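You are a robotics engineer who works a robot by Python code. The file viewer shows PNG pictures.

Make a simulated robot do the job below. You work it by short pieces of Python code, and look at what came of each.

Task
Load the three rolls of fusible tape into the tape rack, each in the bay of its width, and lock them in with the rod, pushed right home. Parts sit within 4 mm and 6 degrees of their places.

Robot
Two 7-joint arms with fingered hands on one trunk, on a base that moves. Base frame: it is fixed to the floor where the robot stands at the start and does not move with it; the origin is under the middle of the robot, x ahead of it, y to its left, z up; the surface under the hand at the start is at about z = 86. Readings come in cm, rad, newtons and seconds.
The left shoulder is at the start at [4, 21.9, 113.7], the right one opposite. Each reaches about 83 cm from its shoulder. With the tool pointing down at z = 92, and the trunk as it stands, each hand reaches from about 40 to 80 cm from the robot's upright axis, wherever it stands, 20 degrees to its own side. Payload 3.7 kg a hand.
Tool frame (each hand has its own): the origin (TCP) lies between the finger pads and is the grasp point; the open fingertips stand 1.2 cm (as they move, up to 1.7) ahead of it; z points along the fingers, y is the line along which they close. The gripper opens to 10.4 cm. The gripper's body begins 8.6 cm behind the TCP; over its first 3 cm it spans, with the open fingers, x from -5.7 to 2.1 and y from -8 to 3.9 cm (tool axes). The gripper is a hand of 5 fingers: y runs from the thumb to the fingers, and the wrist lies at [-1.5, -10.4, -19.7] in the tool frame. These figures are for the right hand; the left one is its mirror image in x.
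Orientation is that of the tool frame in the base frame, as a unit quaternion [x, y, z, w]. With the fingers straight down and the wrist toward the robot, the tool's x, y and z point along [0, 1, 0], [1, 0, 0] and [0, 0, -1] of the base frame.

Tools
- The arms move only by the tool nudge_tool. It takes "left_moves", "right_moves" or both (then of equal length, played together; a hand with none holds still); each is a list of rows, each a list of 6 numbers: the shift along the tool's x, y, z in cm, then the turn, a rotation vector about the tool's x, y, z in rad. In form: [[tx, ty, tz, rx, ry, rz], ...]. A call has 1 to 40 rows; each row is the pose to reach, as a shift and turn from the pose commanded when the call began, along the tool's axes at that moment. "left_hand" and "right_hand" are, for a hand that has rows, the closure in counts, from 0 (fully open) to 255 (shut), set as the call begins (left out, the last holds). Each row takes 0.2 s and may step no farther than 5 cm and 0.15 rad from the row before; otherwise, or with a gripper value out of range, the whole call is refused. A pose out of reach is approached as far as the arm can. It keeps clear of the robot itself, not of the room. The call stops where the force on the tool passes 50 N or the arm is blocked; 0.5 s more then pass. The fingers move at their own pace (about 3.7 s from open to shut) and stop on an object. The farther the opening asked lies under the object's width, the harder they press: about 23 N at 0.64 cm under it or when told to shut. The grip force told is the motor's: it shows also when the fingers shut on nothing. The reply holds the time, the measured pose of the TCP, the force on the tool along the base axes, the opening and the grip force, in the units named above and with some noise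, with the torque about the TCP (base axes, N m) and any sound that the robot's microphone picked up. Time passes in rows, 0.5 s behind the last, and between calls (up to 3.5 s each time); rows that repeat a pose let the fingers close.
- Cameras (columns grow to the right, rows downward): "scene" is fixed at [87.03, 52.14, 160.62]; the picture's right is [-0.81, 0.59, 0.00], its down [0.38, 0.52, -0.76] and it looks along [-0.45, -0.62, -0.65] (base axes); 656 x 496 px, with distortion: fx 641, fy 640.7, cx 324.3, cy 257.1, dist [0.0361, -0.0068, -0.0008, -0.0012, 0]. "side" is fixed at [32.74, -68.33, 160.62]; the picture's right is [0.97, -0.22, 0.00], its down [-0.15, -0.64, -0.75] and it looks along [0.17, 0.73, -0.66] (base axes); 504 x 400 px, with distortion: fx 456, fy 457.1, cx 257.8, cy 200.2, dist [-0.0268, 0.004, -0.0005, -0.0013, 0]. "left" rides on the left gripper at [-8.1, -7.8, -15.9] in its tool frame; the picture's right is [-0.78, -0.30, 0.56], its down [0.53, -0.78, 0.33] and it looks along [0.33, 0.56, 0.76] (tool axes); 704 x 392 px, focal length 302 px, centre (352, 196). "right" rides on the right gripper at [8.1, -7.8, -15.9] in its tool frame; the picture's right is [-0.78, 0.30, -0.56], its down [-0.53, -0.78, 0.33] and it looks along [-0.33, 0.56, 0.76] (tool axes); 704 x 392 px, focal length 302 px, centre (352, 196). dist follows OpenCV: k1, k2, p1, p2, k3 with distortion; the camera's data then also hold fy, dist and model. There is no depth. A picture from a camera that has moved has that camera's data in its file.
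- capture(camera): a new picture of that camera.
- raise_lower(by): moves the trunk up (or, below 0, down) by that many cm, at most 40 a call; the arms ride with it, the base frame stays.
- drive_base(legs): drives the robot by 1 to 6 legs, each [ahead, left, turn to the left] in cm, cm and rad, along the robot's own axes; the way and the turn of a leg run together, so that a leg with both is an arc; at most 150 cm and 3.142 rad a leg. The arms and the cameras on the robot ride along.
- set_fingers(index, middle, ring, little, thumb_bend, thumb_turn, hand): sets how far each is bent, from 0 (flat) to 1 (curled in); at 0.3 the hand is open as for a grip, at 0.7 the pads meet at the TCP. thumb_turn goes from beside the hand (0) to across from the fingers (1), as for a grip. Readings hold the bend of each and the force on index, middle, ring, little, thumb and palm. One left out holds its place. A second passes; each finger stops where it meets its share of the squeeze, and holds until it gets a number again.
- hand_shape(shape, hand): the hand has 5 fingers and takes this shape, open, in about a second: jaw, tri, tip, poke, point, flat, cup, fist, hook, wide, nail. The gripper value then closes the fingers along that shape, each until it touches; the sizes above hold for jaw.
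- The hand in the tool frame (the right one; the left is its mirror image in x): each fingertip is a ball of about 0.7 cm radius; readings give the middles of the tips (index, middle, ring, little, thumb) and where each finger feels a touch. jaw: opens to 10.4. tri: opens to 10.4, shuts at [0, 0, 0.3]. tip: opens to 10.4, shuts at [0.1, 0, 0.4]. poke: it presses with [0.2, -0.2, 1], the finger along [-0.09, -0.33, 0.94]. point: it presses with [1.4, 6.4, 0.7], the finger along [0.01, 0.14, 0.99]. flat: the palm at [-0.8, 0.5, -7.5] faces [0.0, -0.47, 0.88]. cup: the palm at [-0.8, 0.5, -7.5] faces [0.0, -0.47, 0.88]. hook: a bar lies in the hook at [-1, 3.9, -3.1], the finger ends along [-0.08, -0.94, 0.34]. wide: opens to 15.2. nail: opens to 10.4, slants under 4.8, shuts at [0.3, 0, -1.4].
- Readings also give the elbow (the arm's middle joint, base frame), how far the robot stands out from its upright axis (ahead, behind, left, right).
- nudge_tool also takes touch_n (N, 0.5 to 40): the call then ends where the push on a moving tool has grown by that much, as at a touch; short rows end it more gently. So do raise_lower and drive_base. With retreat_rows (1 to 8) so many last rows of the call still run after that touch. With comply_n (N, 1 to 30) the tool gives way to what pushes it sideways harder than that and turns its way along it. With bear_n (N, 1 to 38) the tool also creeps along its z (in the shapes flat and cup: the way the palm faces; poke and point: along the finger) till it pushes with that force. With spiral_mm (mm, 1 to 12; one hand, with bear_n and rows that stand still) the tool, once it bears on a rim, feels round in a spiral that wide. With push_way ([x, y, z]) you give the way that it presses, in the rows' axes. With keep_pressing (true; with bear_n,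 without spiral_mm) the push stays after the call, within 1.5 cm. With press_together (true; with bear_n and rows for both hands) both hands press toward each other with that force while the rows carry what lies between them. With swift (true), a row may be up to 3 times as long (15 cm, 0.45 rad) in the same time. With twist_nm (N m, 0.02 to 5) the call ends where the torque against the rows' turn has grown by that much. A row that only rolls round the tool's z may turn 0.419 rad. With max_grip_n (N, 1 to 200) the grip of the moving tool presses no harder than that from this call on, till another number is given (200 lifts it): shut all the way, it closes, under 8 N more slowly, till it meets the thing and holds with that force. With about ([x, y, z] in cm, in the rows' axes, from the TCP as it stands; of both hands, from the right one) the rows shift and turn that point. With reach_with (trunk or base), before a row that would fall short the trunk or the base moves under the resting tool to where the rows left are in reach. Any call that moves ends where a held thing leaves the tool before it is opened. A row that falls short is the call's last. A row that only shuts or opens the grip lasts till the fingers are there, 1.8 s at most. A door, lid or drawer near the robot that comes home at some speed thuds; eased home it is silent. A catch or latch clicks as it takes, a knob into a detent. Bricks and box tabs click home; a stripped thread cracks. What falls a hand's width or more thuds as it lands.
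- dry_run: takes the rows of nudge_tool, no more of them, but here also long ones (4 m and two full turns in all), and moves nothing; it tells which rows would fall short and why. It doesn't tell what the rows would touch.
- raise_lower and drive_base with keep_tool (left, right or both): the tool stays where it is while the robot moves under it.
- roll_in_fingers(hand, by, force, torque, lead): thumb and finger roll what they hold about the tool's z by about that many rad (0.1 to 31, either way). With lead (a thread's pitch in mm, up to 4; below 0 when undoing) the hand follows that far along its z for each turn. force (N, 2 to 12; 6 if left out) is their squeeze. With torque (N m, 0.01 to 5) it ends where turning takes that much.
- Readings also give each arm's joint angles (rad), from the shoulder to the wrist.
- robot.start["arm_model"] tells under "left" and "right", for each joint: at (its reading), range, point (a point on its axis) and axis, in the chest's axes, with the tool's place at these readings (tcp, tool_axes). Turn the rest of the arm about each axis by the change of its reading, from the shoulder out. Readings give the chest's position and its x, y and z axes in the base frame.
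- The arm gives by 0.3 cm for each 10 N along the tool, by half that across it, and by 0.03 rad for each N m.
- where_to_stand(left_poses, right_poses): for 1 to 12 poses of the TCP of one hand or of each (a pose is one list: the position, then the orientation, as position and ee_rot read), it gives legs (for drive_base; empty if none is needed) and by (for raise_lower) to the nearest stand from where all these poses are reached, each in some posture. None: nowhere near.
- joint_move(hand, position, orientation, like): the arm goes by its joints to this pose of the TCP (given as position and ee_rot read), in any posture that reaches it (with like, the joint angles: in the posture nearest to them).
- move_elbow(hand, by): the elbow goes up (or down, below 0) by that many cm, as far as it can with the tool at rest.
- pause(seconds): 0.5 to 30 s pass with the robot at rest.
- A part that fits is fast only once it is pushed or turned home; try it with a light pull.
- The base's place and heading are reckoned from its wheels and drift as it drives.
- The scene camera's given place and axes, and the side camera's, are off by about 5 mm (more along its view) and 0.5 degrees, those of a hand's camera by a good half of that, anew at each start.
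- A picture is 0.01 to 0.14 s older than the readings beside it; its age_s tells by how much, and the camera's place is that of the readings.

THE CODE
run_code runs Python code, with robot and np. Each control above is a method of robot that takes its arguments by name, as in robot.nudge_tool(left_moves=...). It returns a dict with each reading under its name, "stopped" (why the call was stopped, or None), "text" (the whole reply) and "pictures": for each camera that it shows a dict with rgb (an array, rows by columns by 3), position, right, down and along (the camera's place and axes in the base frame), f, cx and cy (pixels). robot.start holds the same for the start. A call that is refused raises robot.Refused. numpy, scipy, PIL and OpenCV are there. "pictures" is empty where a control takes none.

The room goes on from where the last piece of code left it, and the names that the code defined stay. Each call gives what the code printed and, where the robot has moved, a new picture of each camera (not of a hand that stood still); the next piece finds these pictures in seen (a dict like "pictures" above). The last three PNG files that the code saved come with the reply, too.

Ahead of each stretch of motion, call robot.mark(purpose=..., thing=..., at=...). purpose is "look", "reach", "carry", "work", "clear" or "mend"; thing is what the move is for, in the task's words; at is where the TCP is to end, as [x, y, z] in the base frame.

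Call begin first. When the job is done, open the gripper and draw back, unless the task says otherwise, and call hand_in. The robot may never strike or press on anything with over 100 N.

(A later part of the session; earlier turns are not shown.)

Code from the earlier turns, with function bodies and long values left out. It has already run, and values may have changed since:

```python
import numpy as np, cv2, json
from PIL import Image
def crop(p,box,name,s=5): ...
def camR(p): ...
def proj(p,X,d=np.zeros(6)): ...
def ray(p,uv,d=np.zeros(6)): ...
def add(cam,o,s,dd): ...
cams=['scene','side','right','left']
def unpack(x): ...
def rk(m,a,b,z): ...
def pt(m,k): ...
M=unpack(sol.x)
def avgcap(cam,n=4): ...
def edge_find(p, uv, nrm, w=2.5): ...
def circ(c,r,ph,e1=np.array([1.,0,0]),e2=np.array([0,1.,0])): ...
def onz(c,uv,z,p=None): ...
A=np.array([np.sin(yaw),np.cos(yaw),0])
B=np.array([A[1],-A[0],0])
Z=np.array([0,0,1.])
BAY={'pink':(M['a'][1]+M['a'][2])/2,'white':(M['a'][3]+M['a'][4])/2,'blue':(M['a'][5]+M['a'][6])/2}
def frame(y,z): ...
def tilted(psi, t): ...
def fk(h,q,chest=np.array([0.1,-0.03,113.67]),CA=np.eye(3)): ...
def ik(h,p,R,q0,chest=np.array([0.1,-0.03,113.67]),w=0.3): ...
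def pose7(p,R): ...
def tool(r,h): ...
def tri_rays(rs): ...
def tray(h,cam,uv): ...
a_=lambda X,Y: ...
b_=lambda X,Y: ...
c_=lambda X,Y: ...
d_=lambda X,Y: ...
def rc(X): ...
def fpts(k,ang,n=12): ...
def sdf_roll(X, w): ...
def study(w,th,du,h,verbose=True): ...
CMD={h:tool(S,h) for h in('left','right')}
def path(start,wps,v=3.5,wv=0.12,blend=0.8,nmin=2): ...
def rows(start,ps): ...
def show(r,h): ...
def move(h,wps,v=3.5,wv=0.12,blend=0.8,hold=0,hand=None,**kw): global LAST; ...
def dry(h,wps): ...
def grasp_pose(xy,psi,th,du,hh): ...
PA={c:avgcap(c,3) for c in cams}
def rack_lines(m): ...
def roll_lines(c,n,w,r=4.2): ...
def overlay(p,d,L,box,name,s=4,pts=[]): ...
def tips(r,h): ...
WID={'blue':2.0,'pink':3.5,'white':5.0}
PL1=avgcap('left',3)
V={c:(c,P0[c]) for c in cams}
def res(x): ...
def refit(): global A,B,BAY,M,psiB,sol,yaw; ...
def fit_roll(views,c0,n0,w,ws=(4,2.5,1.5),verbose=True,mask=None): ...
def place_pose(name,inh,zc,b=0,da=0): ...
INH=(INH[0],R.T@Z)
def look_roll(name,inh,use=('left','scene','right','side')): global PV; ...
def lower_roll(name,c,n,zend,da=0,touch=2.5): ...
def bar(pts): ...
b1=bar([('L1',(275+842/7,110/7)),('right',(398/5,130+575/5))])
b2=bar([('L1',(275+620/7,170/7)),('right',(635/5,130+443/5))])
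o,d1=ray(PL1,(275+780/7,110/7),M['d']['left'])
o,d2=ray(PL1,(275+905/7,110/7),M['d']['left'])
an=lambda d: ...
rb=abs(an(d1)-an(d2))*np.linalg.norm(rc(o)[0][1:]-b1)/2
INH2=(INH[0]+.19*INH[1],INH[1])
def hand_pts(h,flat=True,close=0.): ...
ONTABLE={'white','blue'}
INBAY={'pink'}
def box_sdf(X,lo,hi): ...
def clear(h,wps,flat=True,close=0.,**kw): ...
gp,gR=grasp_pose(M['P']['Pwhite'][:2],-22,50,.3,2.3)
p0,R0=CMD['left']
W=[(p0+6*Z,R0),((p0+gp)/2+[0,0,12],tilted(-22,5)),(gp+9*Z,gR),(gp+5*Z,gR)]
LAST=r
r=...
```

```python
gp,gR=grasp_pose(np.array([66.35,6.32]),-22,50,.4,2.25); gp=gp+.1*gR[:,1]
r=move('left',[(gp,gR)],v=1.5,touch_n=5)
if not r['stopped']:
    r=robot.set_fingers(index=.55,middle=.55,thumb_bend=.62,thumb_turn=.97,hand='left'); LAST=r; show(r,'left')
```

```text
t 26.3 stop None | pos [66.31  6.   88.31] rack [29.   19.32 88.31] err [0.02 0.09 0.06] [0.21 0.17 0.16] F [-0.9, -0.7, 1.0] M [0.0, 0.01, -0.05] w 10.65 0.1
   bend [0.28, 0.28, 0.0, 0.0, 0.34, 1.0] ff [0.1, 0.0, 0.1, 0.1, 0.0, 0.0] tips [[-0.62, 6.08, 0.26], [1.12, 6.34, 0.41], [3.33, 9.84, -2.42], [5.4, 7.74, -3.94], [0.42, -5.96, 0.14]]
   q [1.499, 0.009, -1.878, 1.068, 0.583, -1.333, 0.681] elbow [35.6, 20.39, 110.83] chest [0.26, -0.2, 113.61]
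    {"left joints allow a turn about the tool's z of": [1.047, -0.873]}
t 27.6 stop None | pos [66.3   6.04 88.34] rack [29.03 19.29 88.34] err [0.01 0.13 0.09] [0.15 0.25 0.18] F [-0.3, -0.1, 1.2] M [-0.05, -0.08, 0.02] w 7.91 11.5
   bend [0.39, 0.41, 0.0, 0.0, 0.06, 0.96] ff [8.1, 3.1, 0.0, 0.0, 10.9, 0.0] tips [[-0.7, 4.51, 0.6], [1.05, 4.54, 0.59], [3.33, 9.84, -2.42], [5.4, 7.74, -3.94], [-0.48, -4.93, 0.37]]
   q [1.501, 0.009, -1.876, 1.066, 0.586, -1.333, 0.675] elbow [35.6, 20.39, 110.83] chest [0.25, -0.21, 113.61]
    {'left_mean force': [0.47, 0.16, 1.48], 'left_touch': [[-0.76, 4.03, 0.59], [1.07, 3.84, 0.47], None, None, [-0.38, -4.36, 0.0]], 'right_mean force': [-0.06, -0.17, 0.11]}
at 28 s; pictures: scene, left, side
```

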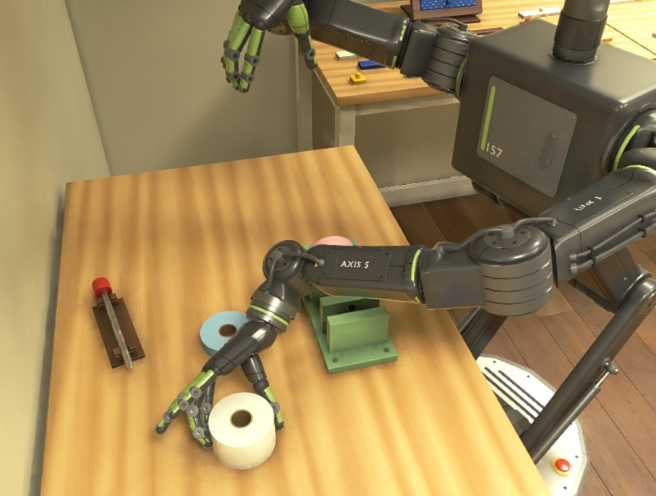

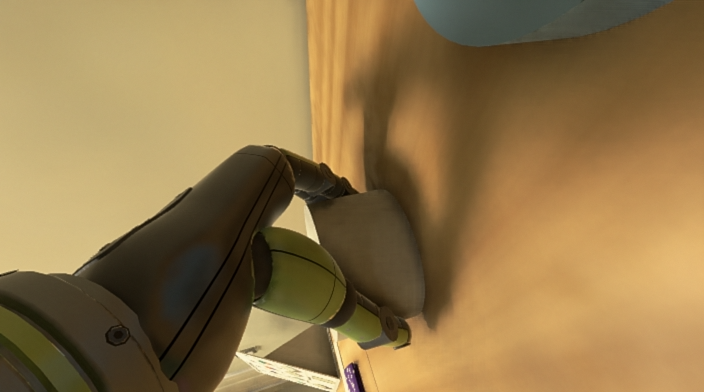

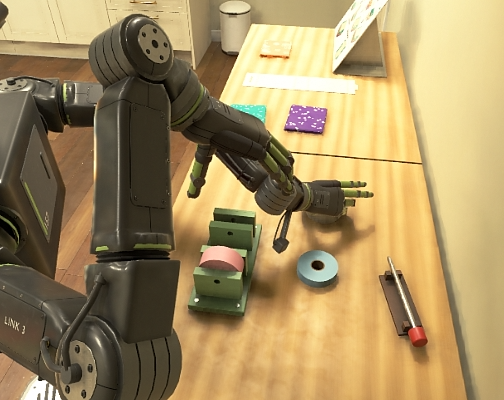

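```python
p,R=tool(LAST,'left')
c,n=fit_roll([('left',seen['left']),('scene',seen['scene'])],np.array([66.3,6.35,88.5]),Z,5.0)
INH=(R.T@(c-p),R.T@n); print(INH)
pp,pR=place_pose('white',INH,92.0)
robot.mark(purpose='carry',thing='white roll of fusible tape',at=[float(v) for v in pp])
r=move('left',[(gp+6*Z,gR),((pp+gp)/2+[0,0,12],tilted(-22,5)),(pp+10*Z+2*B+1*A,pR),(pp+6.8*Z,pR)],v=3,wv=.12)
c,n=look_roll('white',INH,use=('left','right','side'))
```

```text
roll ['left', 'scene'] c [66.26  6.31 88.58] rack [29.27 19.15 88.58] n(A,B,Z) [-0.003, 0.002, 1.0] med 0.22 205
(array([ 0.34, -0.14,  0.03]), array([ 0.76, -0.  , -0.64]))
t 32.6 stop None | pos [41.29 -4.63 99.11] rack [ 9.84  0.03 99.11] err [-0.08  0.1   0.07] [ 0.04  0.09 -0.12] F [0.6, 0.8, -0.9] M [0.01, -0.03, 0.03] w 7.9 10.9
   bend [0.39, 0.4, 0.0, 0.0, 0.06, 0.97] ff [7.7, 3.1, 0.0, 0.0, 10.8, 0.0] tips [[-0.82, 4.53, 0.69], [1.05, 4.54, 0.59], [3.33, 9.84, -2.42], [5.4, 7.74, -3.94], [-0.18, -4.89, 0.38]]
   q [1.21, 0.637, -1.164, 2.096, 1.138, -0.995, 1.274] elbow [29.21, 39.49, 104.98] chest [0.27, -0.09, 113.64]
    {'left_touch': [[-0.75, 3.96, 0.53], [1.1, 4.06, 0.53], None, None, [-0.22, -4.28, 0.07]], "left joints allow a turn about the tool's z of": [3.665, -2.793]}
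expected [10.09 -0.11 98.87] [1.0, 0.002, 0.0] bay 10.02
roll ['left', 'right', 'side'] c [41.21 -4.41 98.65] rack [10.02 -0.12 98.65] n(A,B,Z) [0.999, 0.028, 0.02] med 0.19 323
at 33 s; pictures: scene, left, side, a.png, b.png, c.png
```

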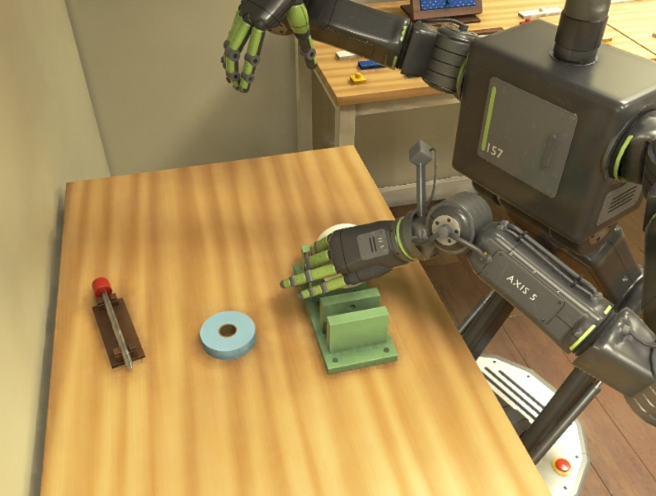

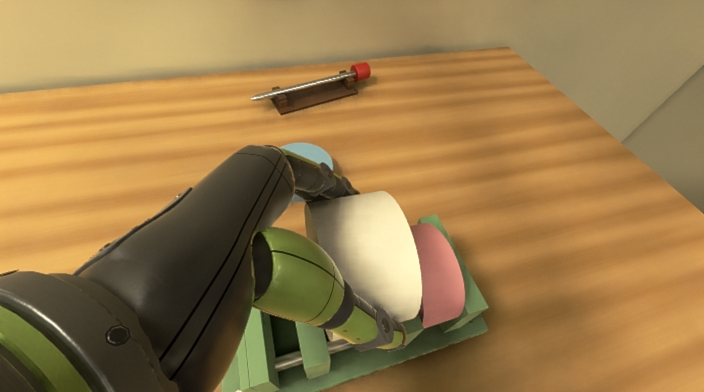

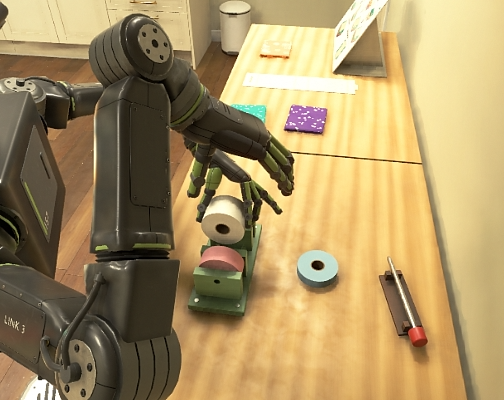

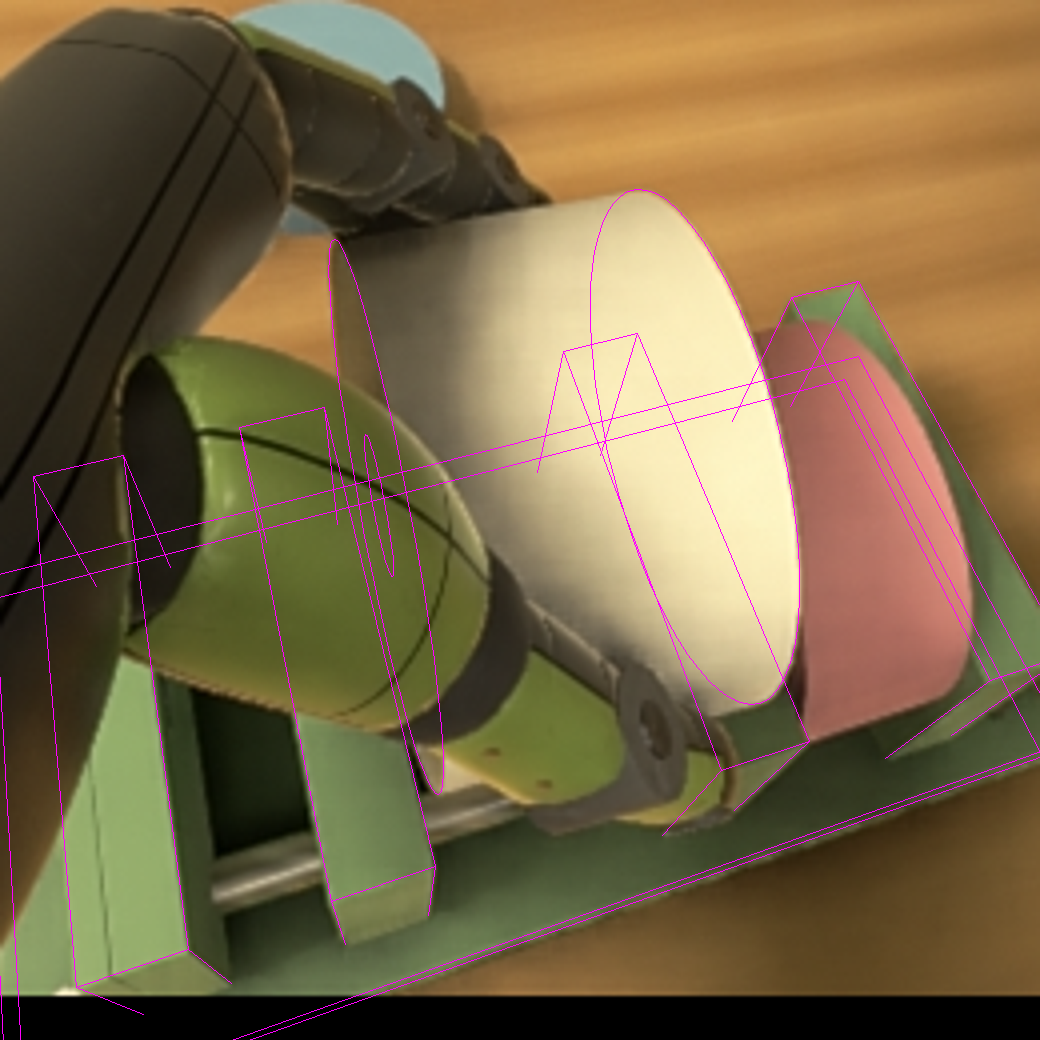

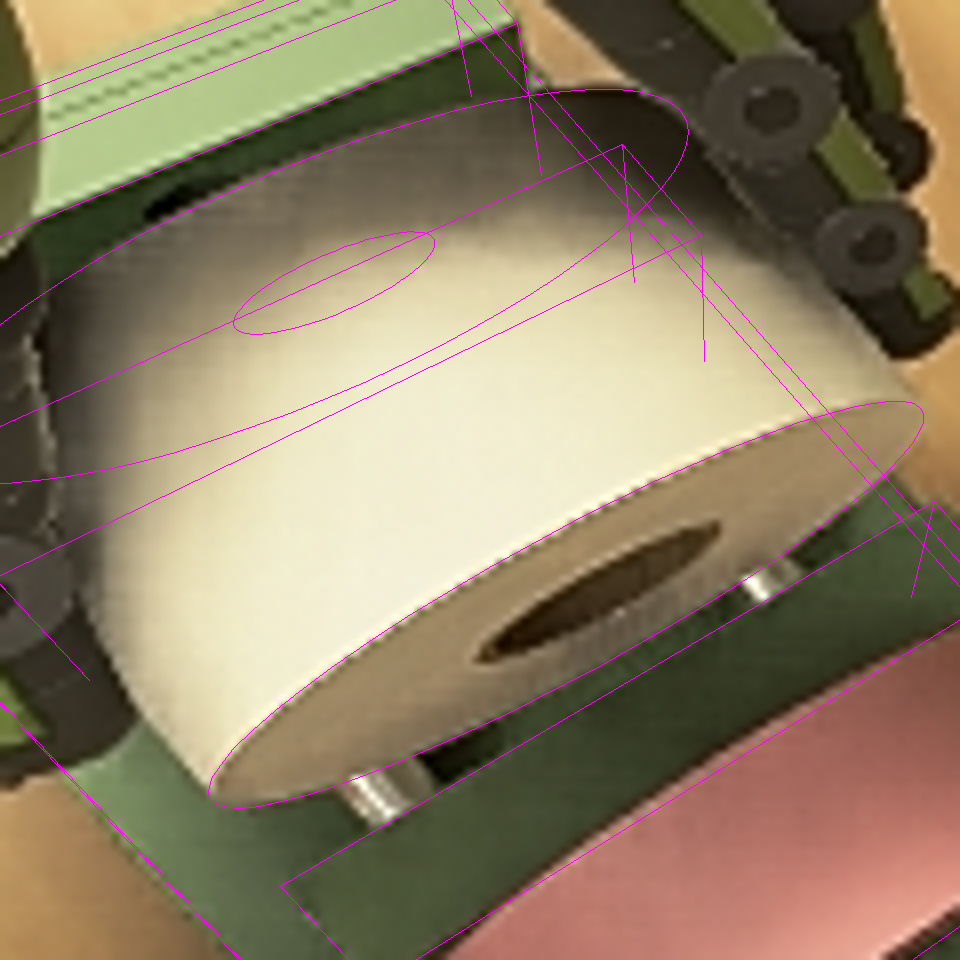

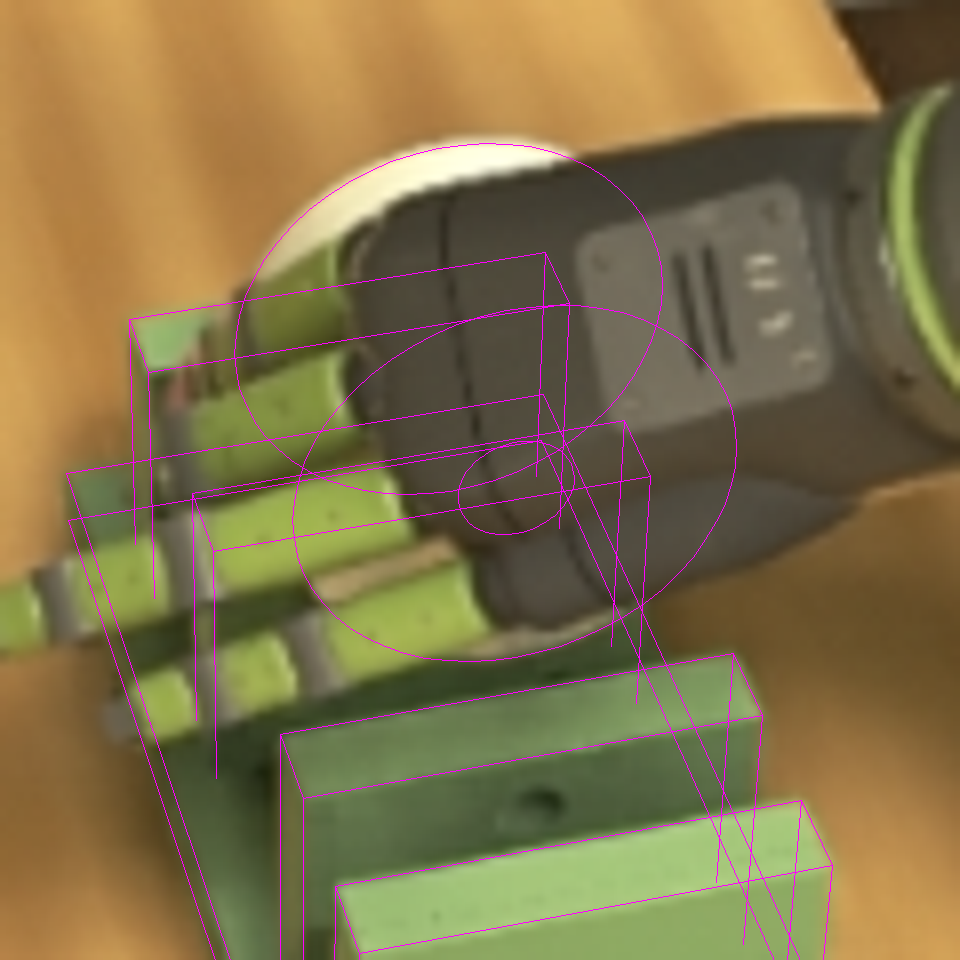

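```python
p,R=tool(LAST,'left'); INH=(R.T@(c-p),R.T@n)
r=lower_roll('white',c,n,91.9,da=.03,touch=3)
c,n=look_roll('white',INH,use=('left','right'))
```

```text
t 36.1 stop stopped in row 14 (left hand): the force on the tool changed by as much as was asked; the commanded pose now lies on the row's line, as far along as the tool got | pos [41.44 -4.77 92.91] rack [ 9.77  0.22 92.91] err [0. 0. 0.] [0. 0. 0.] F [0.2, -1.4, -0.8] M [0.04, -0.07, 0.0] w 7.92 10.9
   bend [0.39, 0.4, 0.0, 0.0, 0.06, 0.99] ff [7.4, 3.5, 0.0, 0.9, 10.6, 0.0] tips [[-0.82, 4.53, 0.69], [1.05, 4.54, 0.59], [3.33, 9.84, -2.42], [5.67, 8.04, -4.32], [0.15, -4.9, 0.35]]
   q [1.059, 0.648, -1.211, 2.079, 0.97, -0.897, 1.279] elbow [27.42, 39.43, 101.27] chest [0.25, -0.12, 113.64]
    {'left_touch': [[-0.71, 3.97, 0.6], [1.01, 3.99, 0.46], None, [5.66, 4.4, -5.83], [0.06, -4.33, -0.05]], "left joints allow a turn about the tool's z of": [0.524, -2.094], 'stopped in row 14 (left hand)': "the force on the tool changed by as much as was asked; the commanded pose now lies on the row's line, as far along as the tool got"}
expected [ 9.94  0.06 92.45] [1.0, -0.003, 0.009] bay 10.02
roll ['left', 'right'] c [41.52 -4.45 92.4 ] rack [10.1   0.18 92.4 ] n(A,B,Z) [1.0, 0.016, -0.0] med 0.32 167
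at 36 s; pictures: scene, left, side, a.png, b.png, c.png
```

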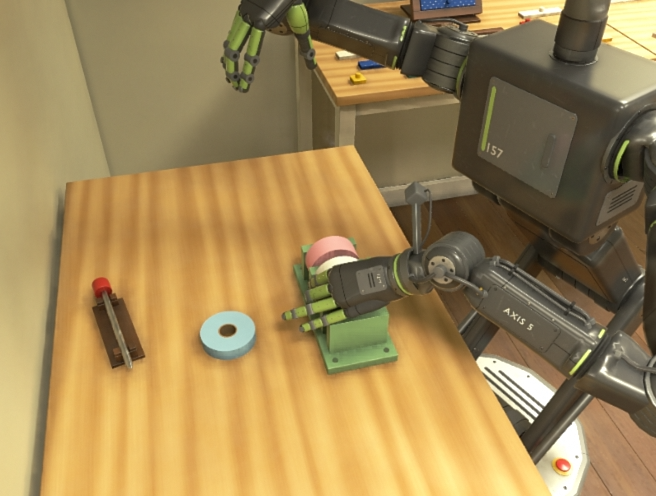

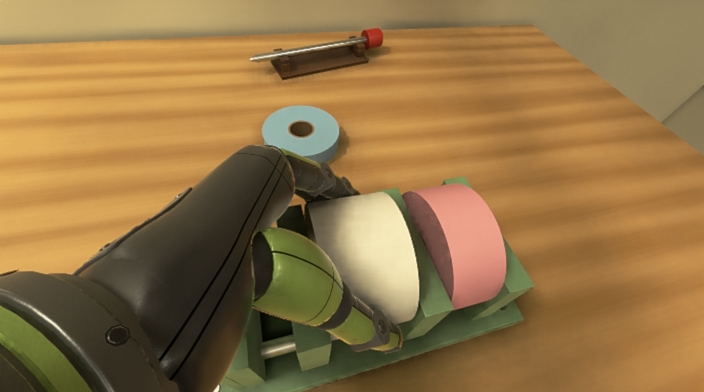

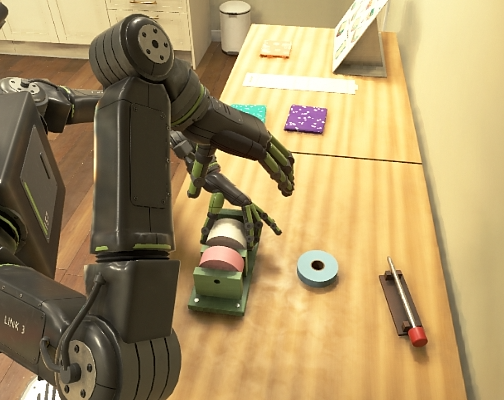

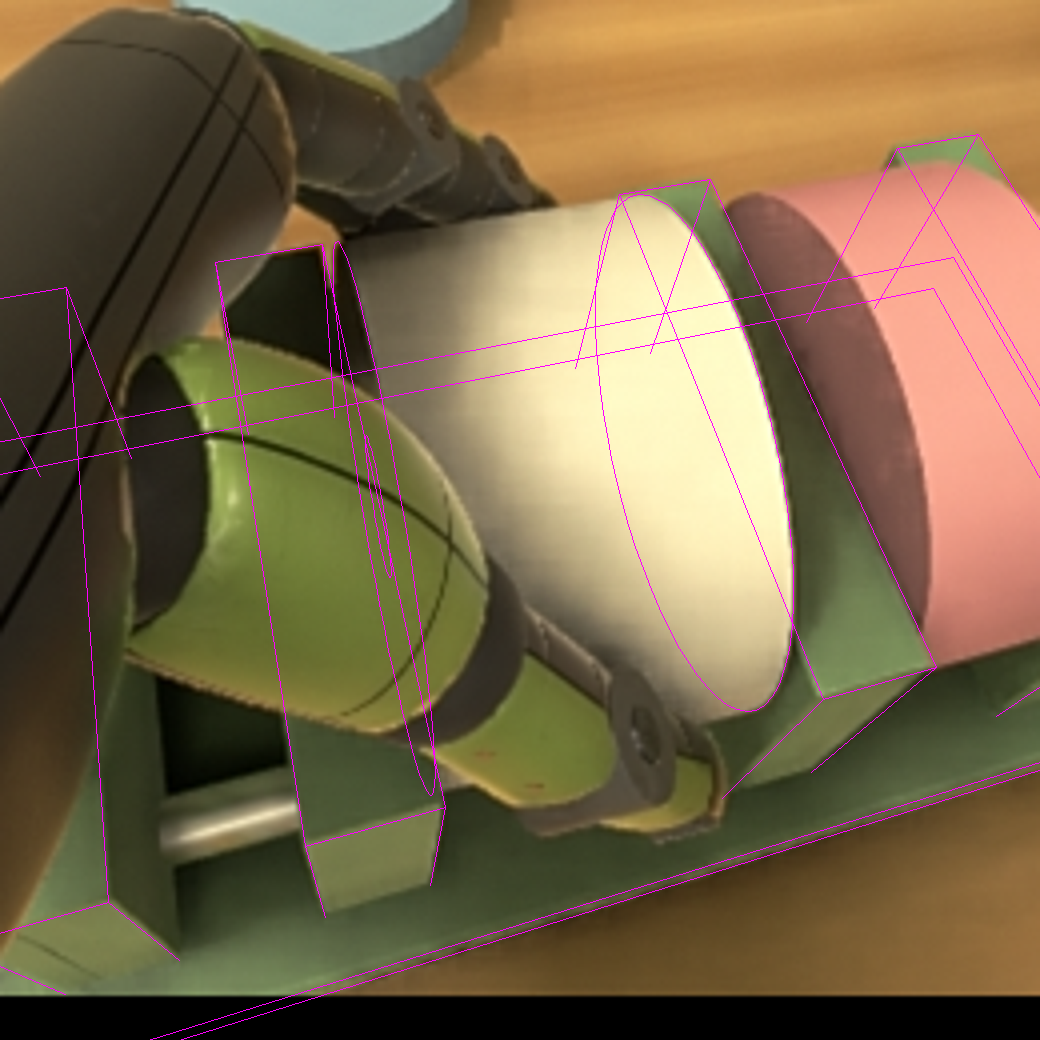

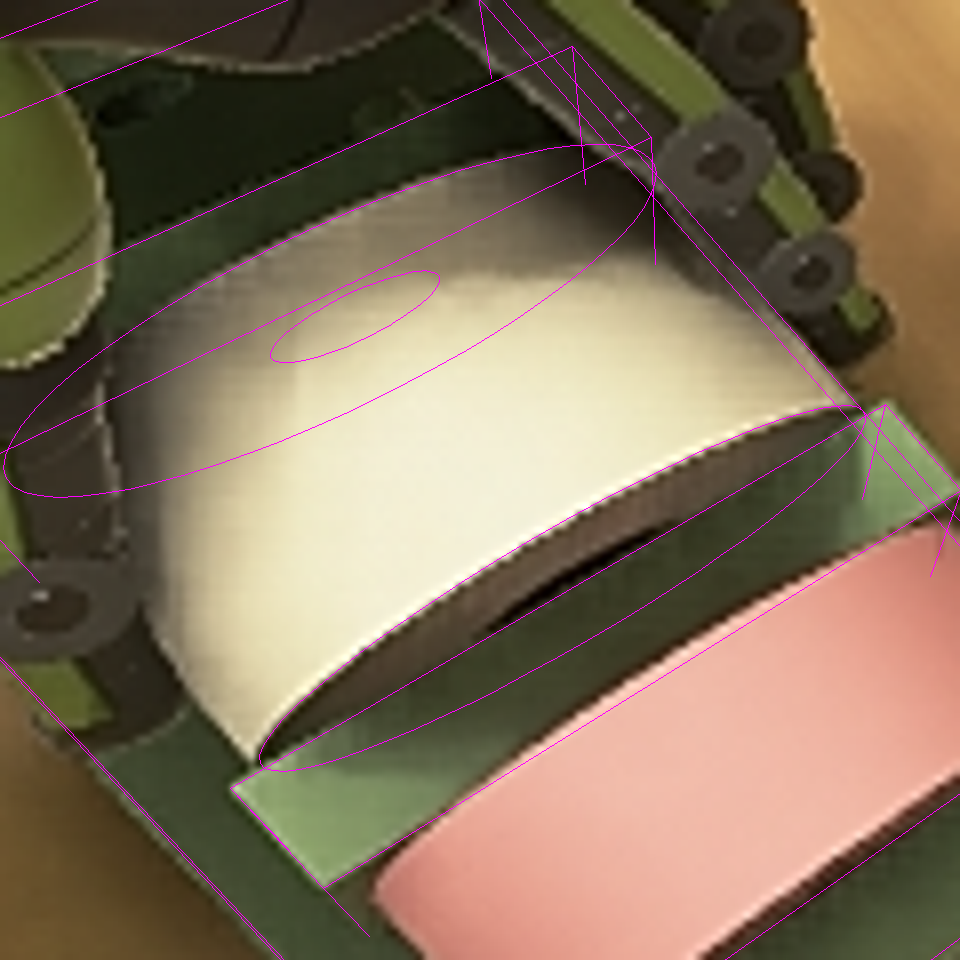

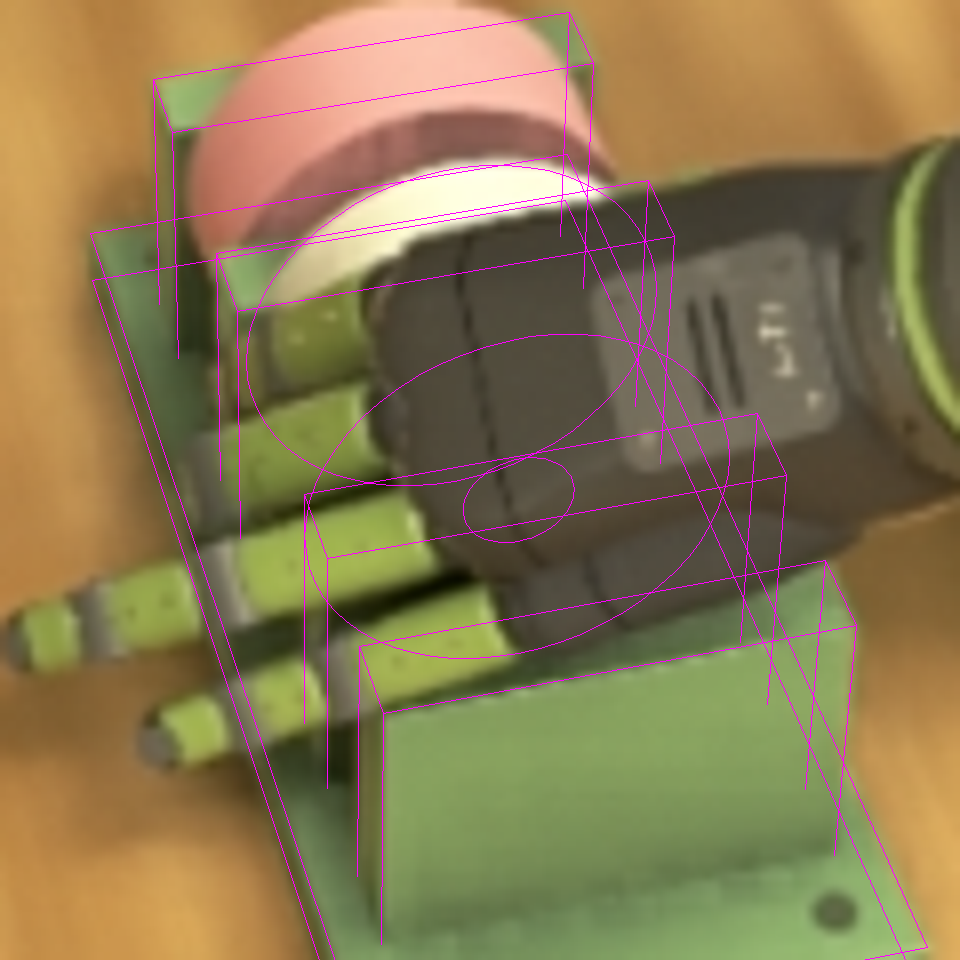

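```python
ONTABLE={'blue'}; INBAY={'pink','white'}
p0,R0=CMD['left']
def other(h,wps):
    o='right' if h=='left' else 'left'; Po,Ro=hand_pts(o,o=='left'); p,R=tool(LAST,o); Xo=Po@R.T+p
    P,Rd=hand_pts(h,h=='left')
    print('other hand',min((np.linalg.norm((P@R.T+p)[:,None]-Xo[None],axis=2)-Rd[:,None]-Ro[None]).min() for p,R in path(CMD[h],wps)).round(1))
for psi in(-30,-40):
    gp,gR=grasp_pose(M['P']['Pblue'][:2],psi,32,.9,1.55)
    W=[(p0+6*Z,R0),((p0+gp)/2+[0,0,10.5],tilted(-28,-8)),(gp+7*Z,gR),(gp+3*Z,gR)]
    clear('left',W+[(gp,gR)]); other('left',W); dry('left',W+[(gp,gR)])
```

```text
table [6.3, 8.3, 10.6, 11.7, 12.2, 12.7, 13.0, 13.0, 12.4, 11.5, 10.4, 9.4, 8.2, 6.4, 3.6, 1.4, 0.3]
wall 15.8
rack [1.4, 2.4, 4.2, 5.1, 5.5, 5.9, 6.1, 6.0, 5.4, 4.9, 4.9, 5.5, 6.4, 7.2, 7.3, 5.8, 5.1]
blue [7.4, 9.0, 10.8, 11.3, 11.0, 10.9, 11.0, 11.0, 10.4, 9.5, 8.4, 7.4, 6.2, 4.5, 2.2, 1.0, 0.7]
white [1.0, 1.8, 2.8, 2.9, 2.7, 2.8, 3.3, 3.8, 3.9, 4.2, 4.8, 5.6, 6.6, 7.3, 7.6, 6.6, 5.8]
pink 3.6
other hand 5.6
every row is in reach
left fingertips at the last pose, as now bent (base frame): [[62.0, -14.3, 86.7], [62.8, -12.9, 87.7], [67.5, -15.3, 91.4], [66.5, -13.5, 94.3], [54.2, -9.0, 87.3]]
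table [6.3, 8.4, 10.7, 11.7, 12.2, 12.7, 13.0, 13.0, 12.4, 11.4, 10.4, 9.4, 8.2, 6.4, 3.6, 1.4, 0.3]
wall 16.1
rack [1.4, 2.4, 4.2, 5.1, 5.5, 5.9, 6.1, 5.9, 5.2, 4.6, 4.6, 5.2, 6.2, 7.1, 5.7, 3.7, 2.8]
blue [7.4, 9.0, 10.9, 11.3, 11.0, 10.9, 11.1, 11.0, 10.4, 9.5, 8.5, 7.4, 6.2, 4.6, 2.2, 1.0, 0.7]
white [1.0, 1.8, 2.9, 2.9, 2.7, 2.8, 3.3, 3.7, 3.9, 4.1, 4.7, 5.6, 6.6, 7.4, 7.2, 5.5, 4.6]
pink 3.6
other hand 7.3
every row is in reach
left fingertips at the last pose, as now bent (base frame): [[61.4, -14.8, 86.7], [62.4, -13.6, 87.7], [66.6, -16.7, 91.4], [65.9, -14.8, 94.3], [54.6, -8.2, 87.3]]
at 36 s; pictures: scene, side
```

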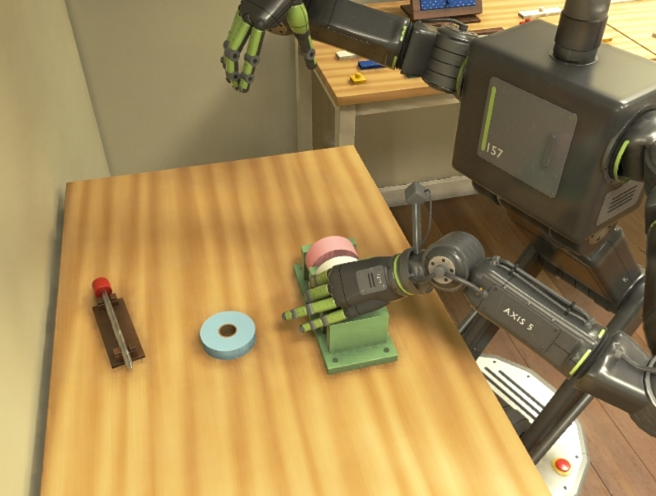

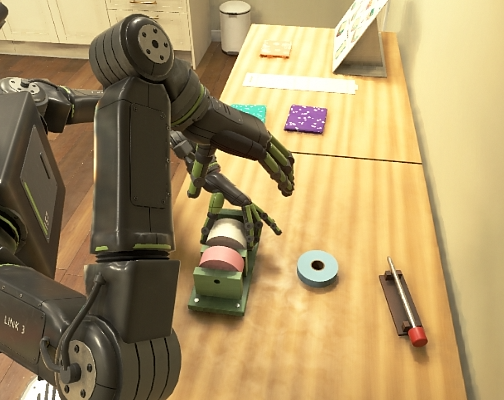

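```python
gp,gR=grasp_pose(M['P']['Pblue'][:2],-33,32,.9,1.55)
W=[(p0+6*Z,R0),((p0+gp)/2+[0,0,10.5],tilted(-28,-8)),(gp+7*Z,gR),(gp+3*Z,gR)]
robot.mark(purpose='clear',thing='white roll of fusible tape',at=[float(v) for v in p0+6*Z])
r=robot.set_fingers(index=.3,middle=.3,thumb_bend=.3,thumb_turn=.97,hand='left'); LAST=r; show(r,'left')
if r['left_gripper_width']>9.6 and r['left_fingertips'][4][1]<-5.4:
    robot.mark(purpose='reach',thing='blue roll of fusible tape',at=[float(v) for v in gp])
    r=move('left',W)
    PV={c:avgcap(c,2) for c in cams}
    cw,nw=fit_roll([(k,PV[k]) for k in('left',)],np.r_[M['P']['Pblue'][:2],87.],Z,2.0)
    overlay(PV['left'],M['d']['left'],roll_lines(np.r_[M['P']['Pblue'][:2],87.],Z,2.0),(270,100,520,392),'a.png',3,tips(LAST,'left'))
```

```text
t 37.5 stop None | pos [41.43 -4.73 92.92] rack [ 9.8   0.2  92.92] err [-0.01  0.04  0.01] [-0.25 -0.22 -0.26] F [1.5, -0.9, 1.6] M [0.07, -0.14, -0.08] w 9.89 2.0
   bend [0.38, 0.31, 0.0, 0.0, 0.23, 0.95] ff [1.1, 0.0, 0.1, 1.7, 0.1, 0.0] tips [[-0.77, 4.51, 0.74], [1.07, 5.74, 0.56], [3.33, 9.84, -2.42], [5.97, 8.01, -4.28], [-0.34, -6.85, -0.15]]
   q [1.058, 0.649, -1.211, 2.077, 0.977, -0.89, 1.271] elbow [27.07, 39.32, 101.37] chest [0.23, -0.11, 113.64]
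    {'left_mean force': [1.61, -1.49, 1.34], 'left_touch': [[-0.65, 3.83, 0.4], None, None, [5.71, 4.49, -5.87], None], 'right_mean force': [-0.15, 0.1, -0.1]}
t 41.5 stop None | pos [ 58.22 -11.67  90.62] rack [ 9.59 18.36 90.62] err [-0.05  0.07  0.07] [-0.19  0.35 -0.19] F [0.1, -0.1, 0.0] M [0.01, 0.0, -0.03] w 11.23 0.0
   bend [0.3, 0.3, 0.0, 0.0, 0.2, 0.95] ff [0.0, 0.1, 0.1, 0.0, 0.0, 0.0] tips [[-0.61, 5.95, 0.27], [1.05, 5.89, 0.45], [3.33, 9.84, -2.42], [5.3, 7.62, -3.66], [-0.34, -6.85, -0.15]]
   q [1.463, -0.182, -1.606, 1.115, 0.665, -1.354, 0.654] elbow [34.98, 14.28, 110.42] chest [0.29, -0.3, 113.73]
    {"left joints allow a turn about the tool's z of": [1.047, -0.698]}
roll ['left'] c [ 58.87 -10.28  87.15] rack [11.12 18.45 87.15] n(A,B,Z) [0.187, -0.097, 0.978] med 0.49 43
at 41 s; pictures: scene, left, side, a.png
```

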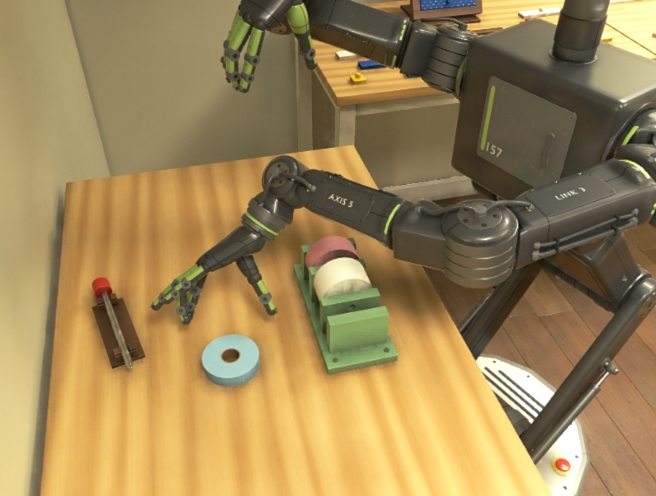

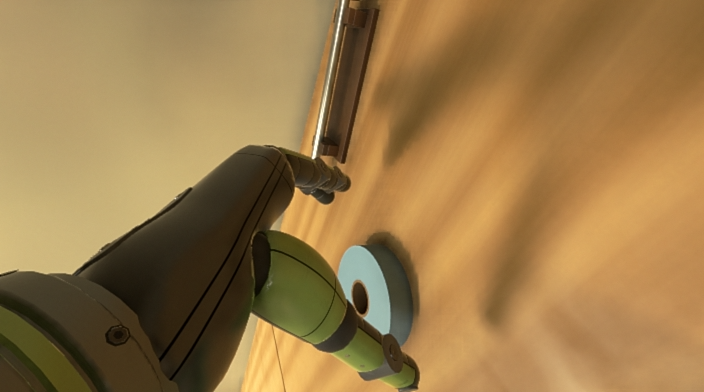

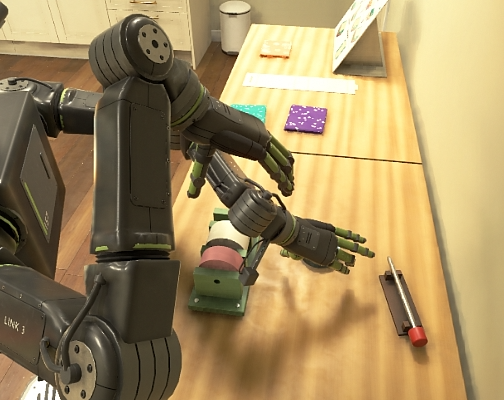

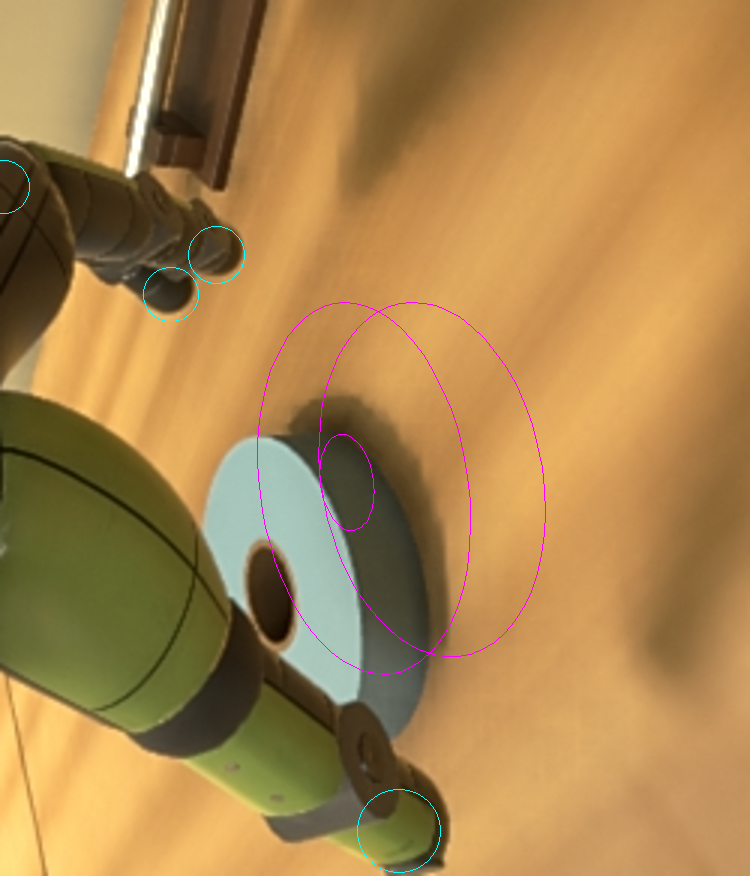

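```python
print(LAST['text'][-400:])
PV={c:avgcap(c,2) for c in cams}
g=onz('scene',(230.5,356),88.0); print(g)
cb,nb=fit_roll([(k,PV[k]) for k in('left','scene')],g-Z,Z,2.0)
L=rack_lines(M)
for k in('pink','white'): L+=roll_lines(rk(M,BAY[k],0,92.0),A,WID[k])
overlay(PV['scene'],M['d']['scene'],L+roll_lines(cb,nb,2.0),(190,220,410,400),'a.png',5)
overlay(PV['left'],M['d']['left'],roll_lines(cb,nb,2.0),(270,100,520,392),'b.png',3,tips(LAST,'left'))
Image.fromarray(np.clip(np.abs(PV['scene']['rgb'].astype(int)-PA['scene']['rgb'])*3,0,255).astype(np.uint8)).save('c.png')
```

```text
nt angles: [1.883, 0.831, -0.932, 1.937, -1.653, 2.009, -2.124]
right_elbow: [25.09, -43.84, 122.04]
left joints allow a turn about the tool's z of: [1.047, -0.698]
trunk travel left (down, up): [-37.4, 9.8]
robot x, y, heading: [-0.2, 0.2, -0.006]
stands out: [68.4, 35.9, 28.0, 52.2]
chest position: [0.29, -0.3, 113.73]
chest axes: [[1.0, 0.0, -0.0023], [0.0, 1.0, 0.0019], [0.0023, -0.0019, 1.0]]
[60.98 -6.21 88.  ]
roll ['left', 'scene'] c [60.94 -6.31 86.97] rack [15.57 18.9  86.97] n(A,B,Z) [-0.004, 0.017, 1.0] med 0.23 213
at 41 s; pictures: a.png, b.png, c.png
```

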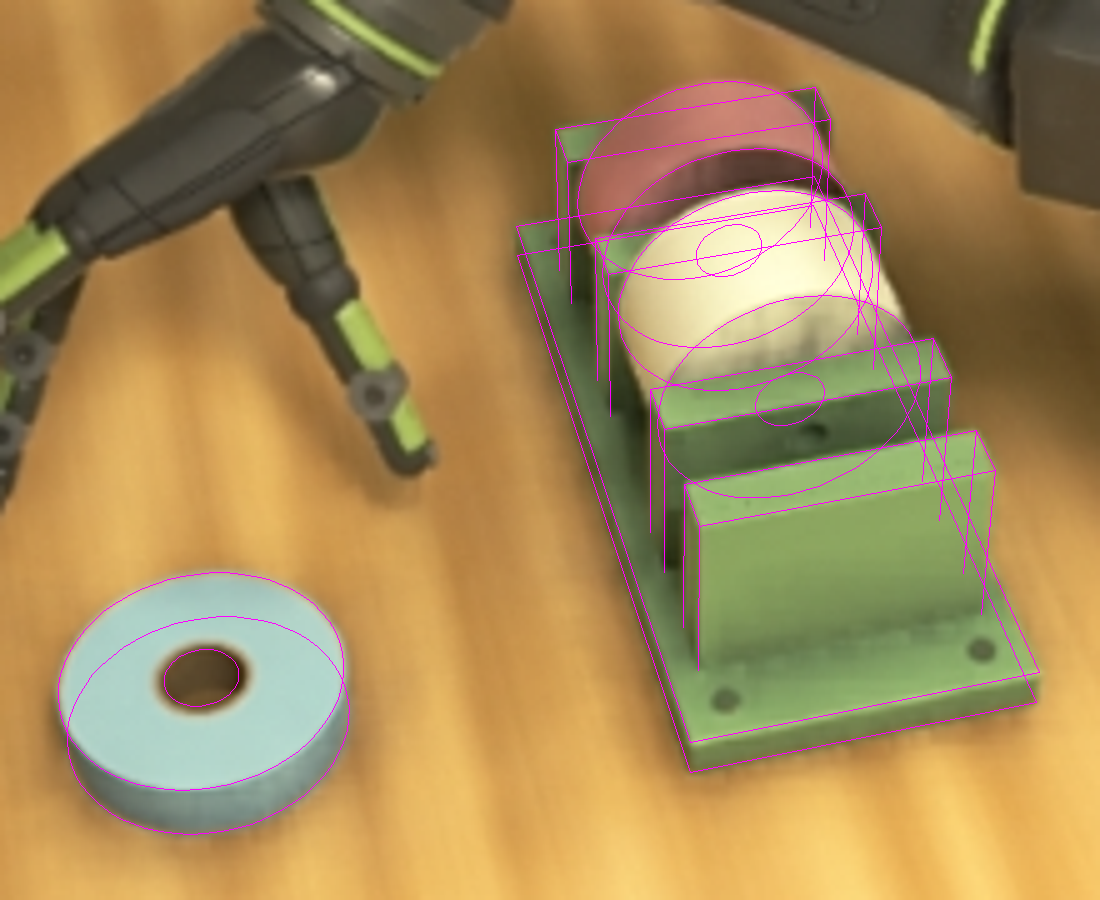

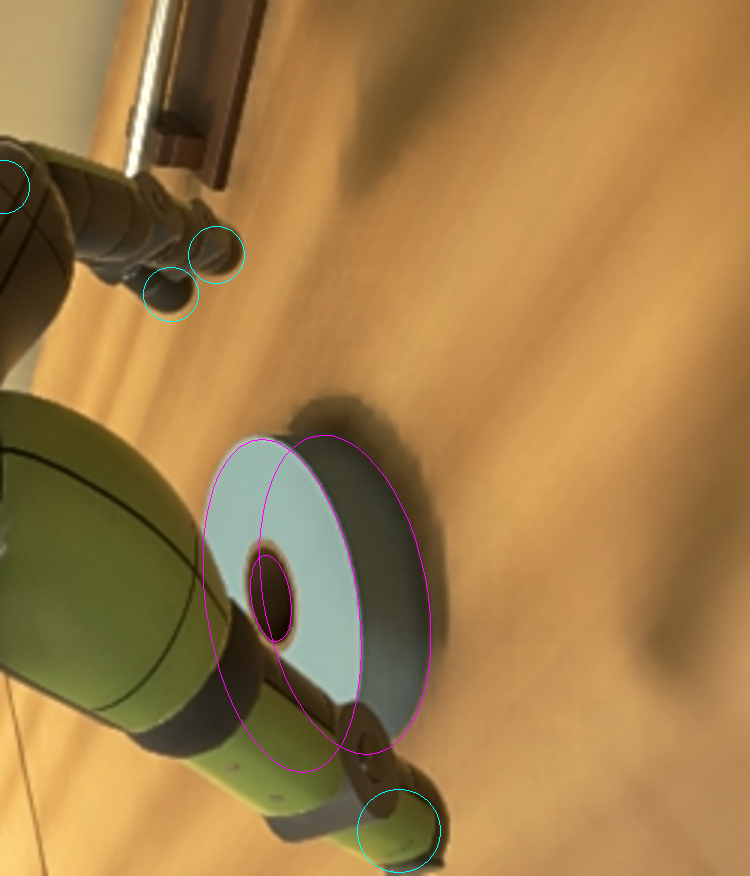

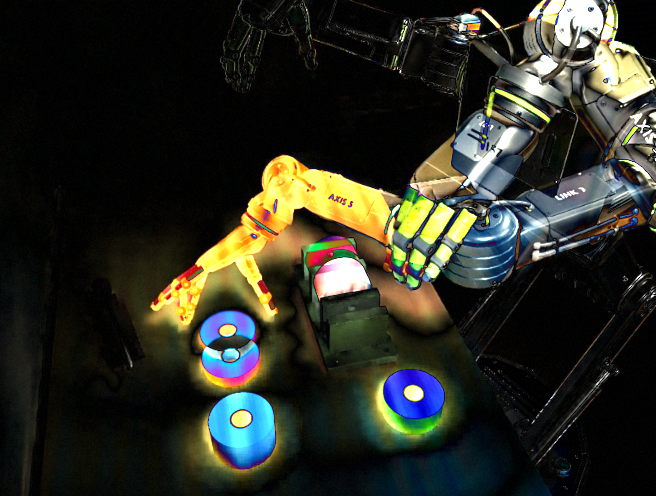

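```python
M['P']['Pblue']=np.array([60.96,-6.27,88.])
gp,gR=grasp_pose(M['P']['Pblue'][:2],-31,32,.8,1.5); gp=gp+.4*gR[:,1]
W=[(gp+2.2*Z-1.0*np.cross(Z,gR[:,1]),gR),(gp+.8*Z,gR)]
clear('left',W+[(gp,gR)],v=2,blend=.4)
robot.mark(purpose='reach',thing='blue roll of fusible tape',at=[float(v) for v in gp])
r=move('left',W,v=2,blend=.4)
r=move('left',[(gp,gR)],v=.6,touch_n=3)
cb,nb=fit_roll([(k,avgcap(k,1)) for k in('left','scene')],M['P']['Pblue']-Z,Z,2.0)
print([t[0] for t in tips(LAST,'left')])
```

```text
table [3.2, 3.0, 2.6, 1.7, 0.8, 0.2]
wall 15.1
rack 3.2
blue [3.2, 2.6, 1.7, 0.9, 0.5, 0.4]
white 5.4
pink 3.8
t 43.0 stop None | pos [60.94 -6.92 88.45] rack [15.01 19.12 88.45] err [0.05 0.24 0.15] [-0.42  0.22 -0.29] F [-0.3, 0.9, -0.5] M [0.02, 0.01, 0.0] w 11.23 0.0
   bend [0.3, 0.3, 0.0, 0.0, 0.2, 0.95] ff [0.1, 0.0, 0.0, 0.0, 0.0, 0.0] tips [[-0.61, 5.95, 0.27], [1.05, 5.89, 0.45], [3.33, 9.84, -2.42], [5.3, 7.62, -3.66], [-0.34, -6.85, -0.15]]
   q [1.424, -0.075, -1.616, 1.138, 0.63, -1.295, 0.648] elbow [35.28, 17.11, 109.26] chest [0.3, -0.27, 113.73]
    {"left joints allow a turn about the tool's z of": [1.047, -0.873]}
t 44.2 stop None | pos [60.81 -7.08 87.37] rack [14.81 19.06 87.37] err [-0.08  0.08 -0.13] [-0.42  0.22 -0.29] F [-0.3, 1.2, 0.3] M [0.04, 0.01, -0.01] w 11.23 0.1
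   bend [0.3, 0.3, 0.0, 0.0, 0.2, 0.95] ff [0.0, 0.0, 0.0, 0.1, 0.0, 0.1] tips [[-0.61, 5.95, 0.27], [1.05, 5.89, 0.45], [3.33, 9.84, -2.42], [5.3, 7.62, -3.66], [-0.34, -6.85, -0.15]]
   q [1.408, -0.079, -1.623, 1.131, 0.616, -1.286, 0.654] elbow [34.84, 17.56, 108.64] chest [0.3, -0.28, 113.73]
    {"left joints allow a turn about the tool's z of": [1.047, -0.873]}
roll ['left', 'scene'] c [61.02 -6.29 87.08] rack [15.63 18.97 87.08] n(A,B,Z) [-0.002, 0.006, 1.0] med 0.34 215
[array([ 65.7 , -10.49,  86.82]), array([66.43, -9.17, 87.54]), array([ 70.03, -10.84,  91.18]), array([68.67, -8.81, 93.27]), array([54.76, -3.84, 87.32])]
at 44 s; pictures: scene, left, side
```

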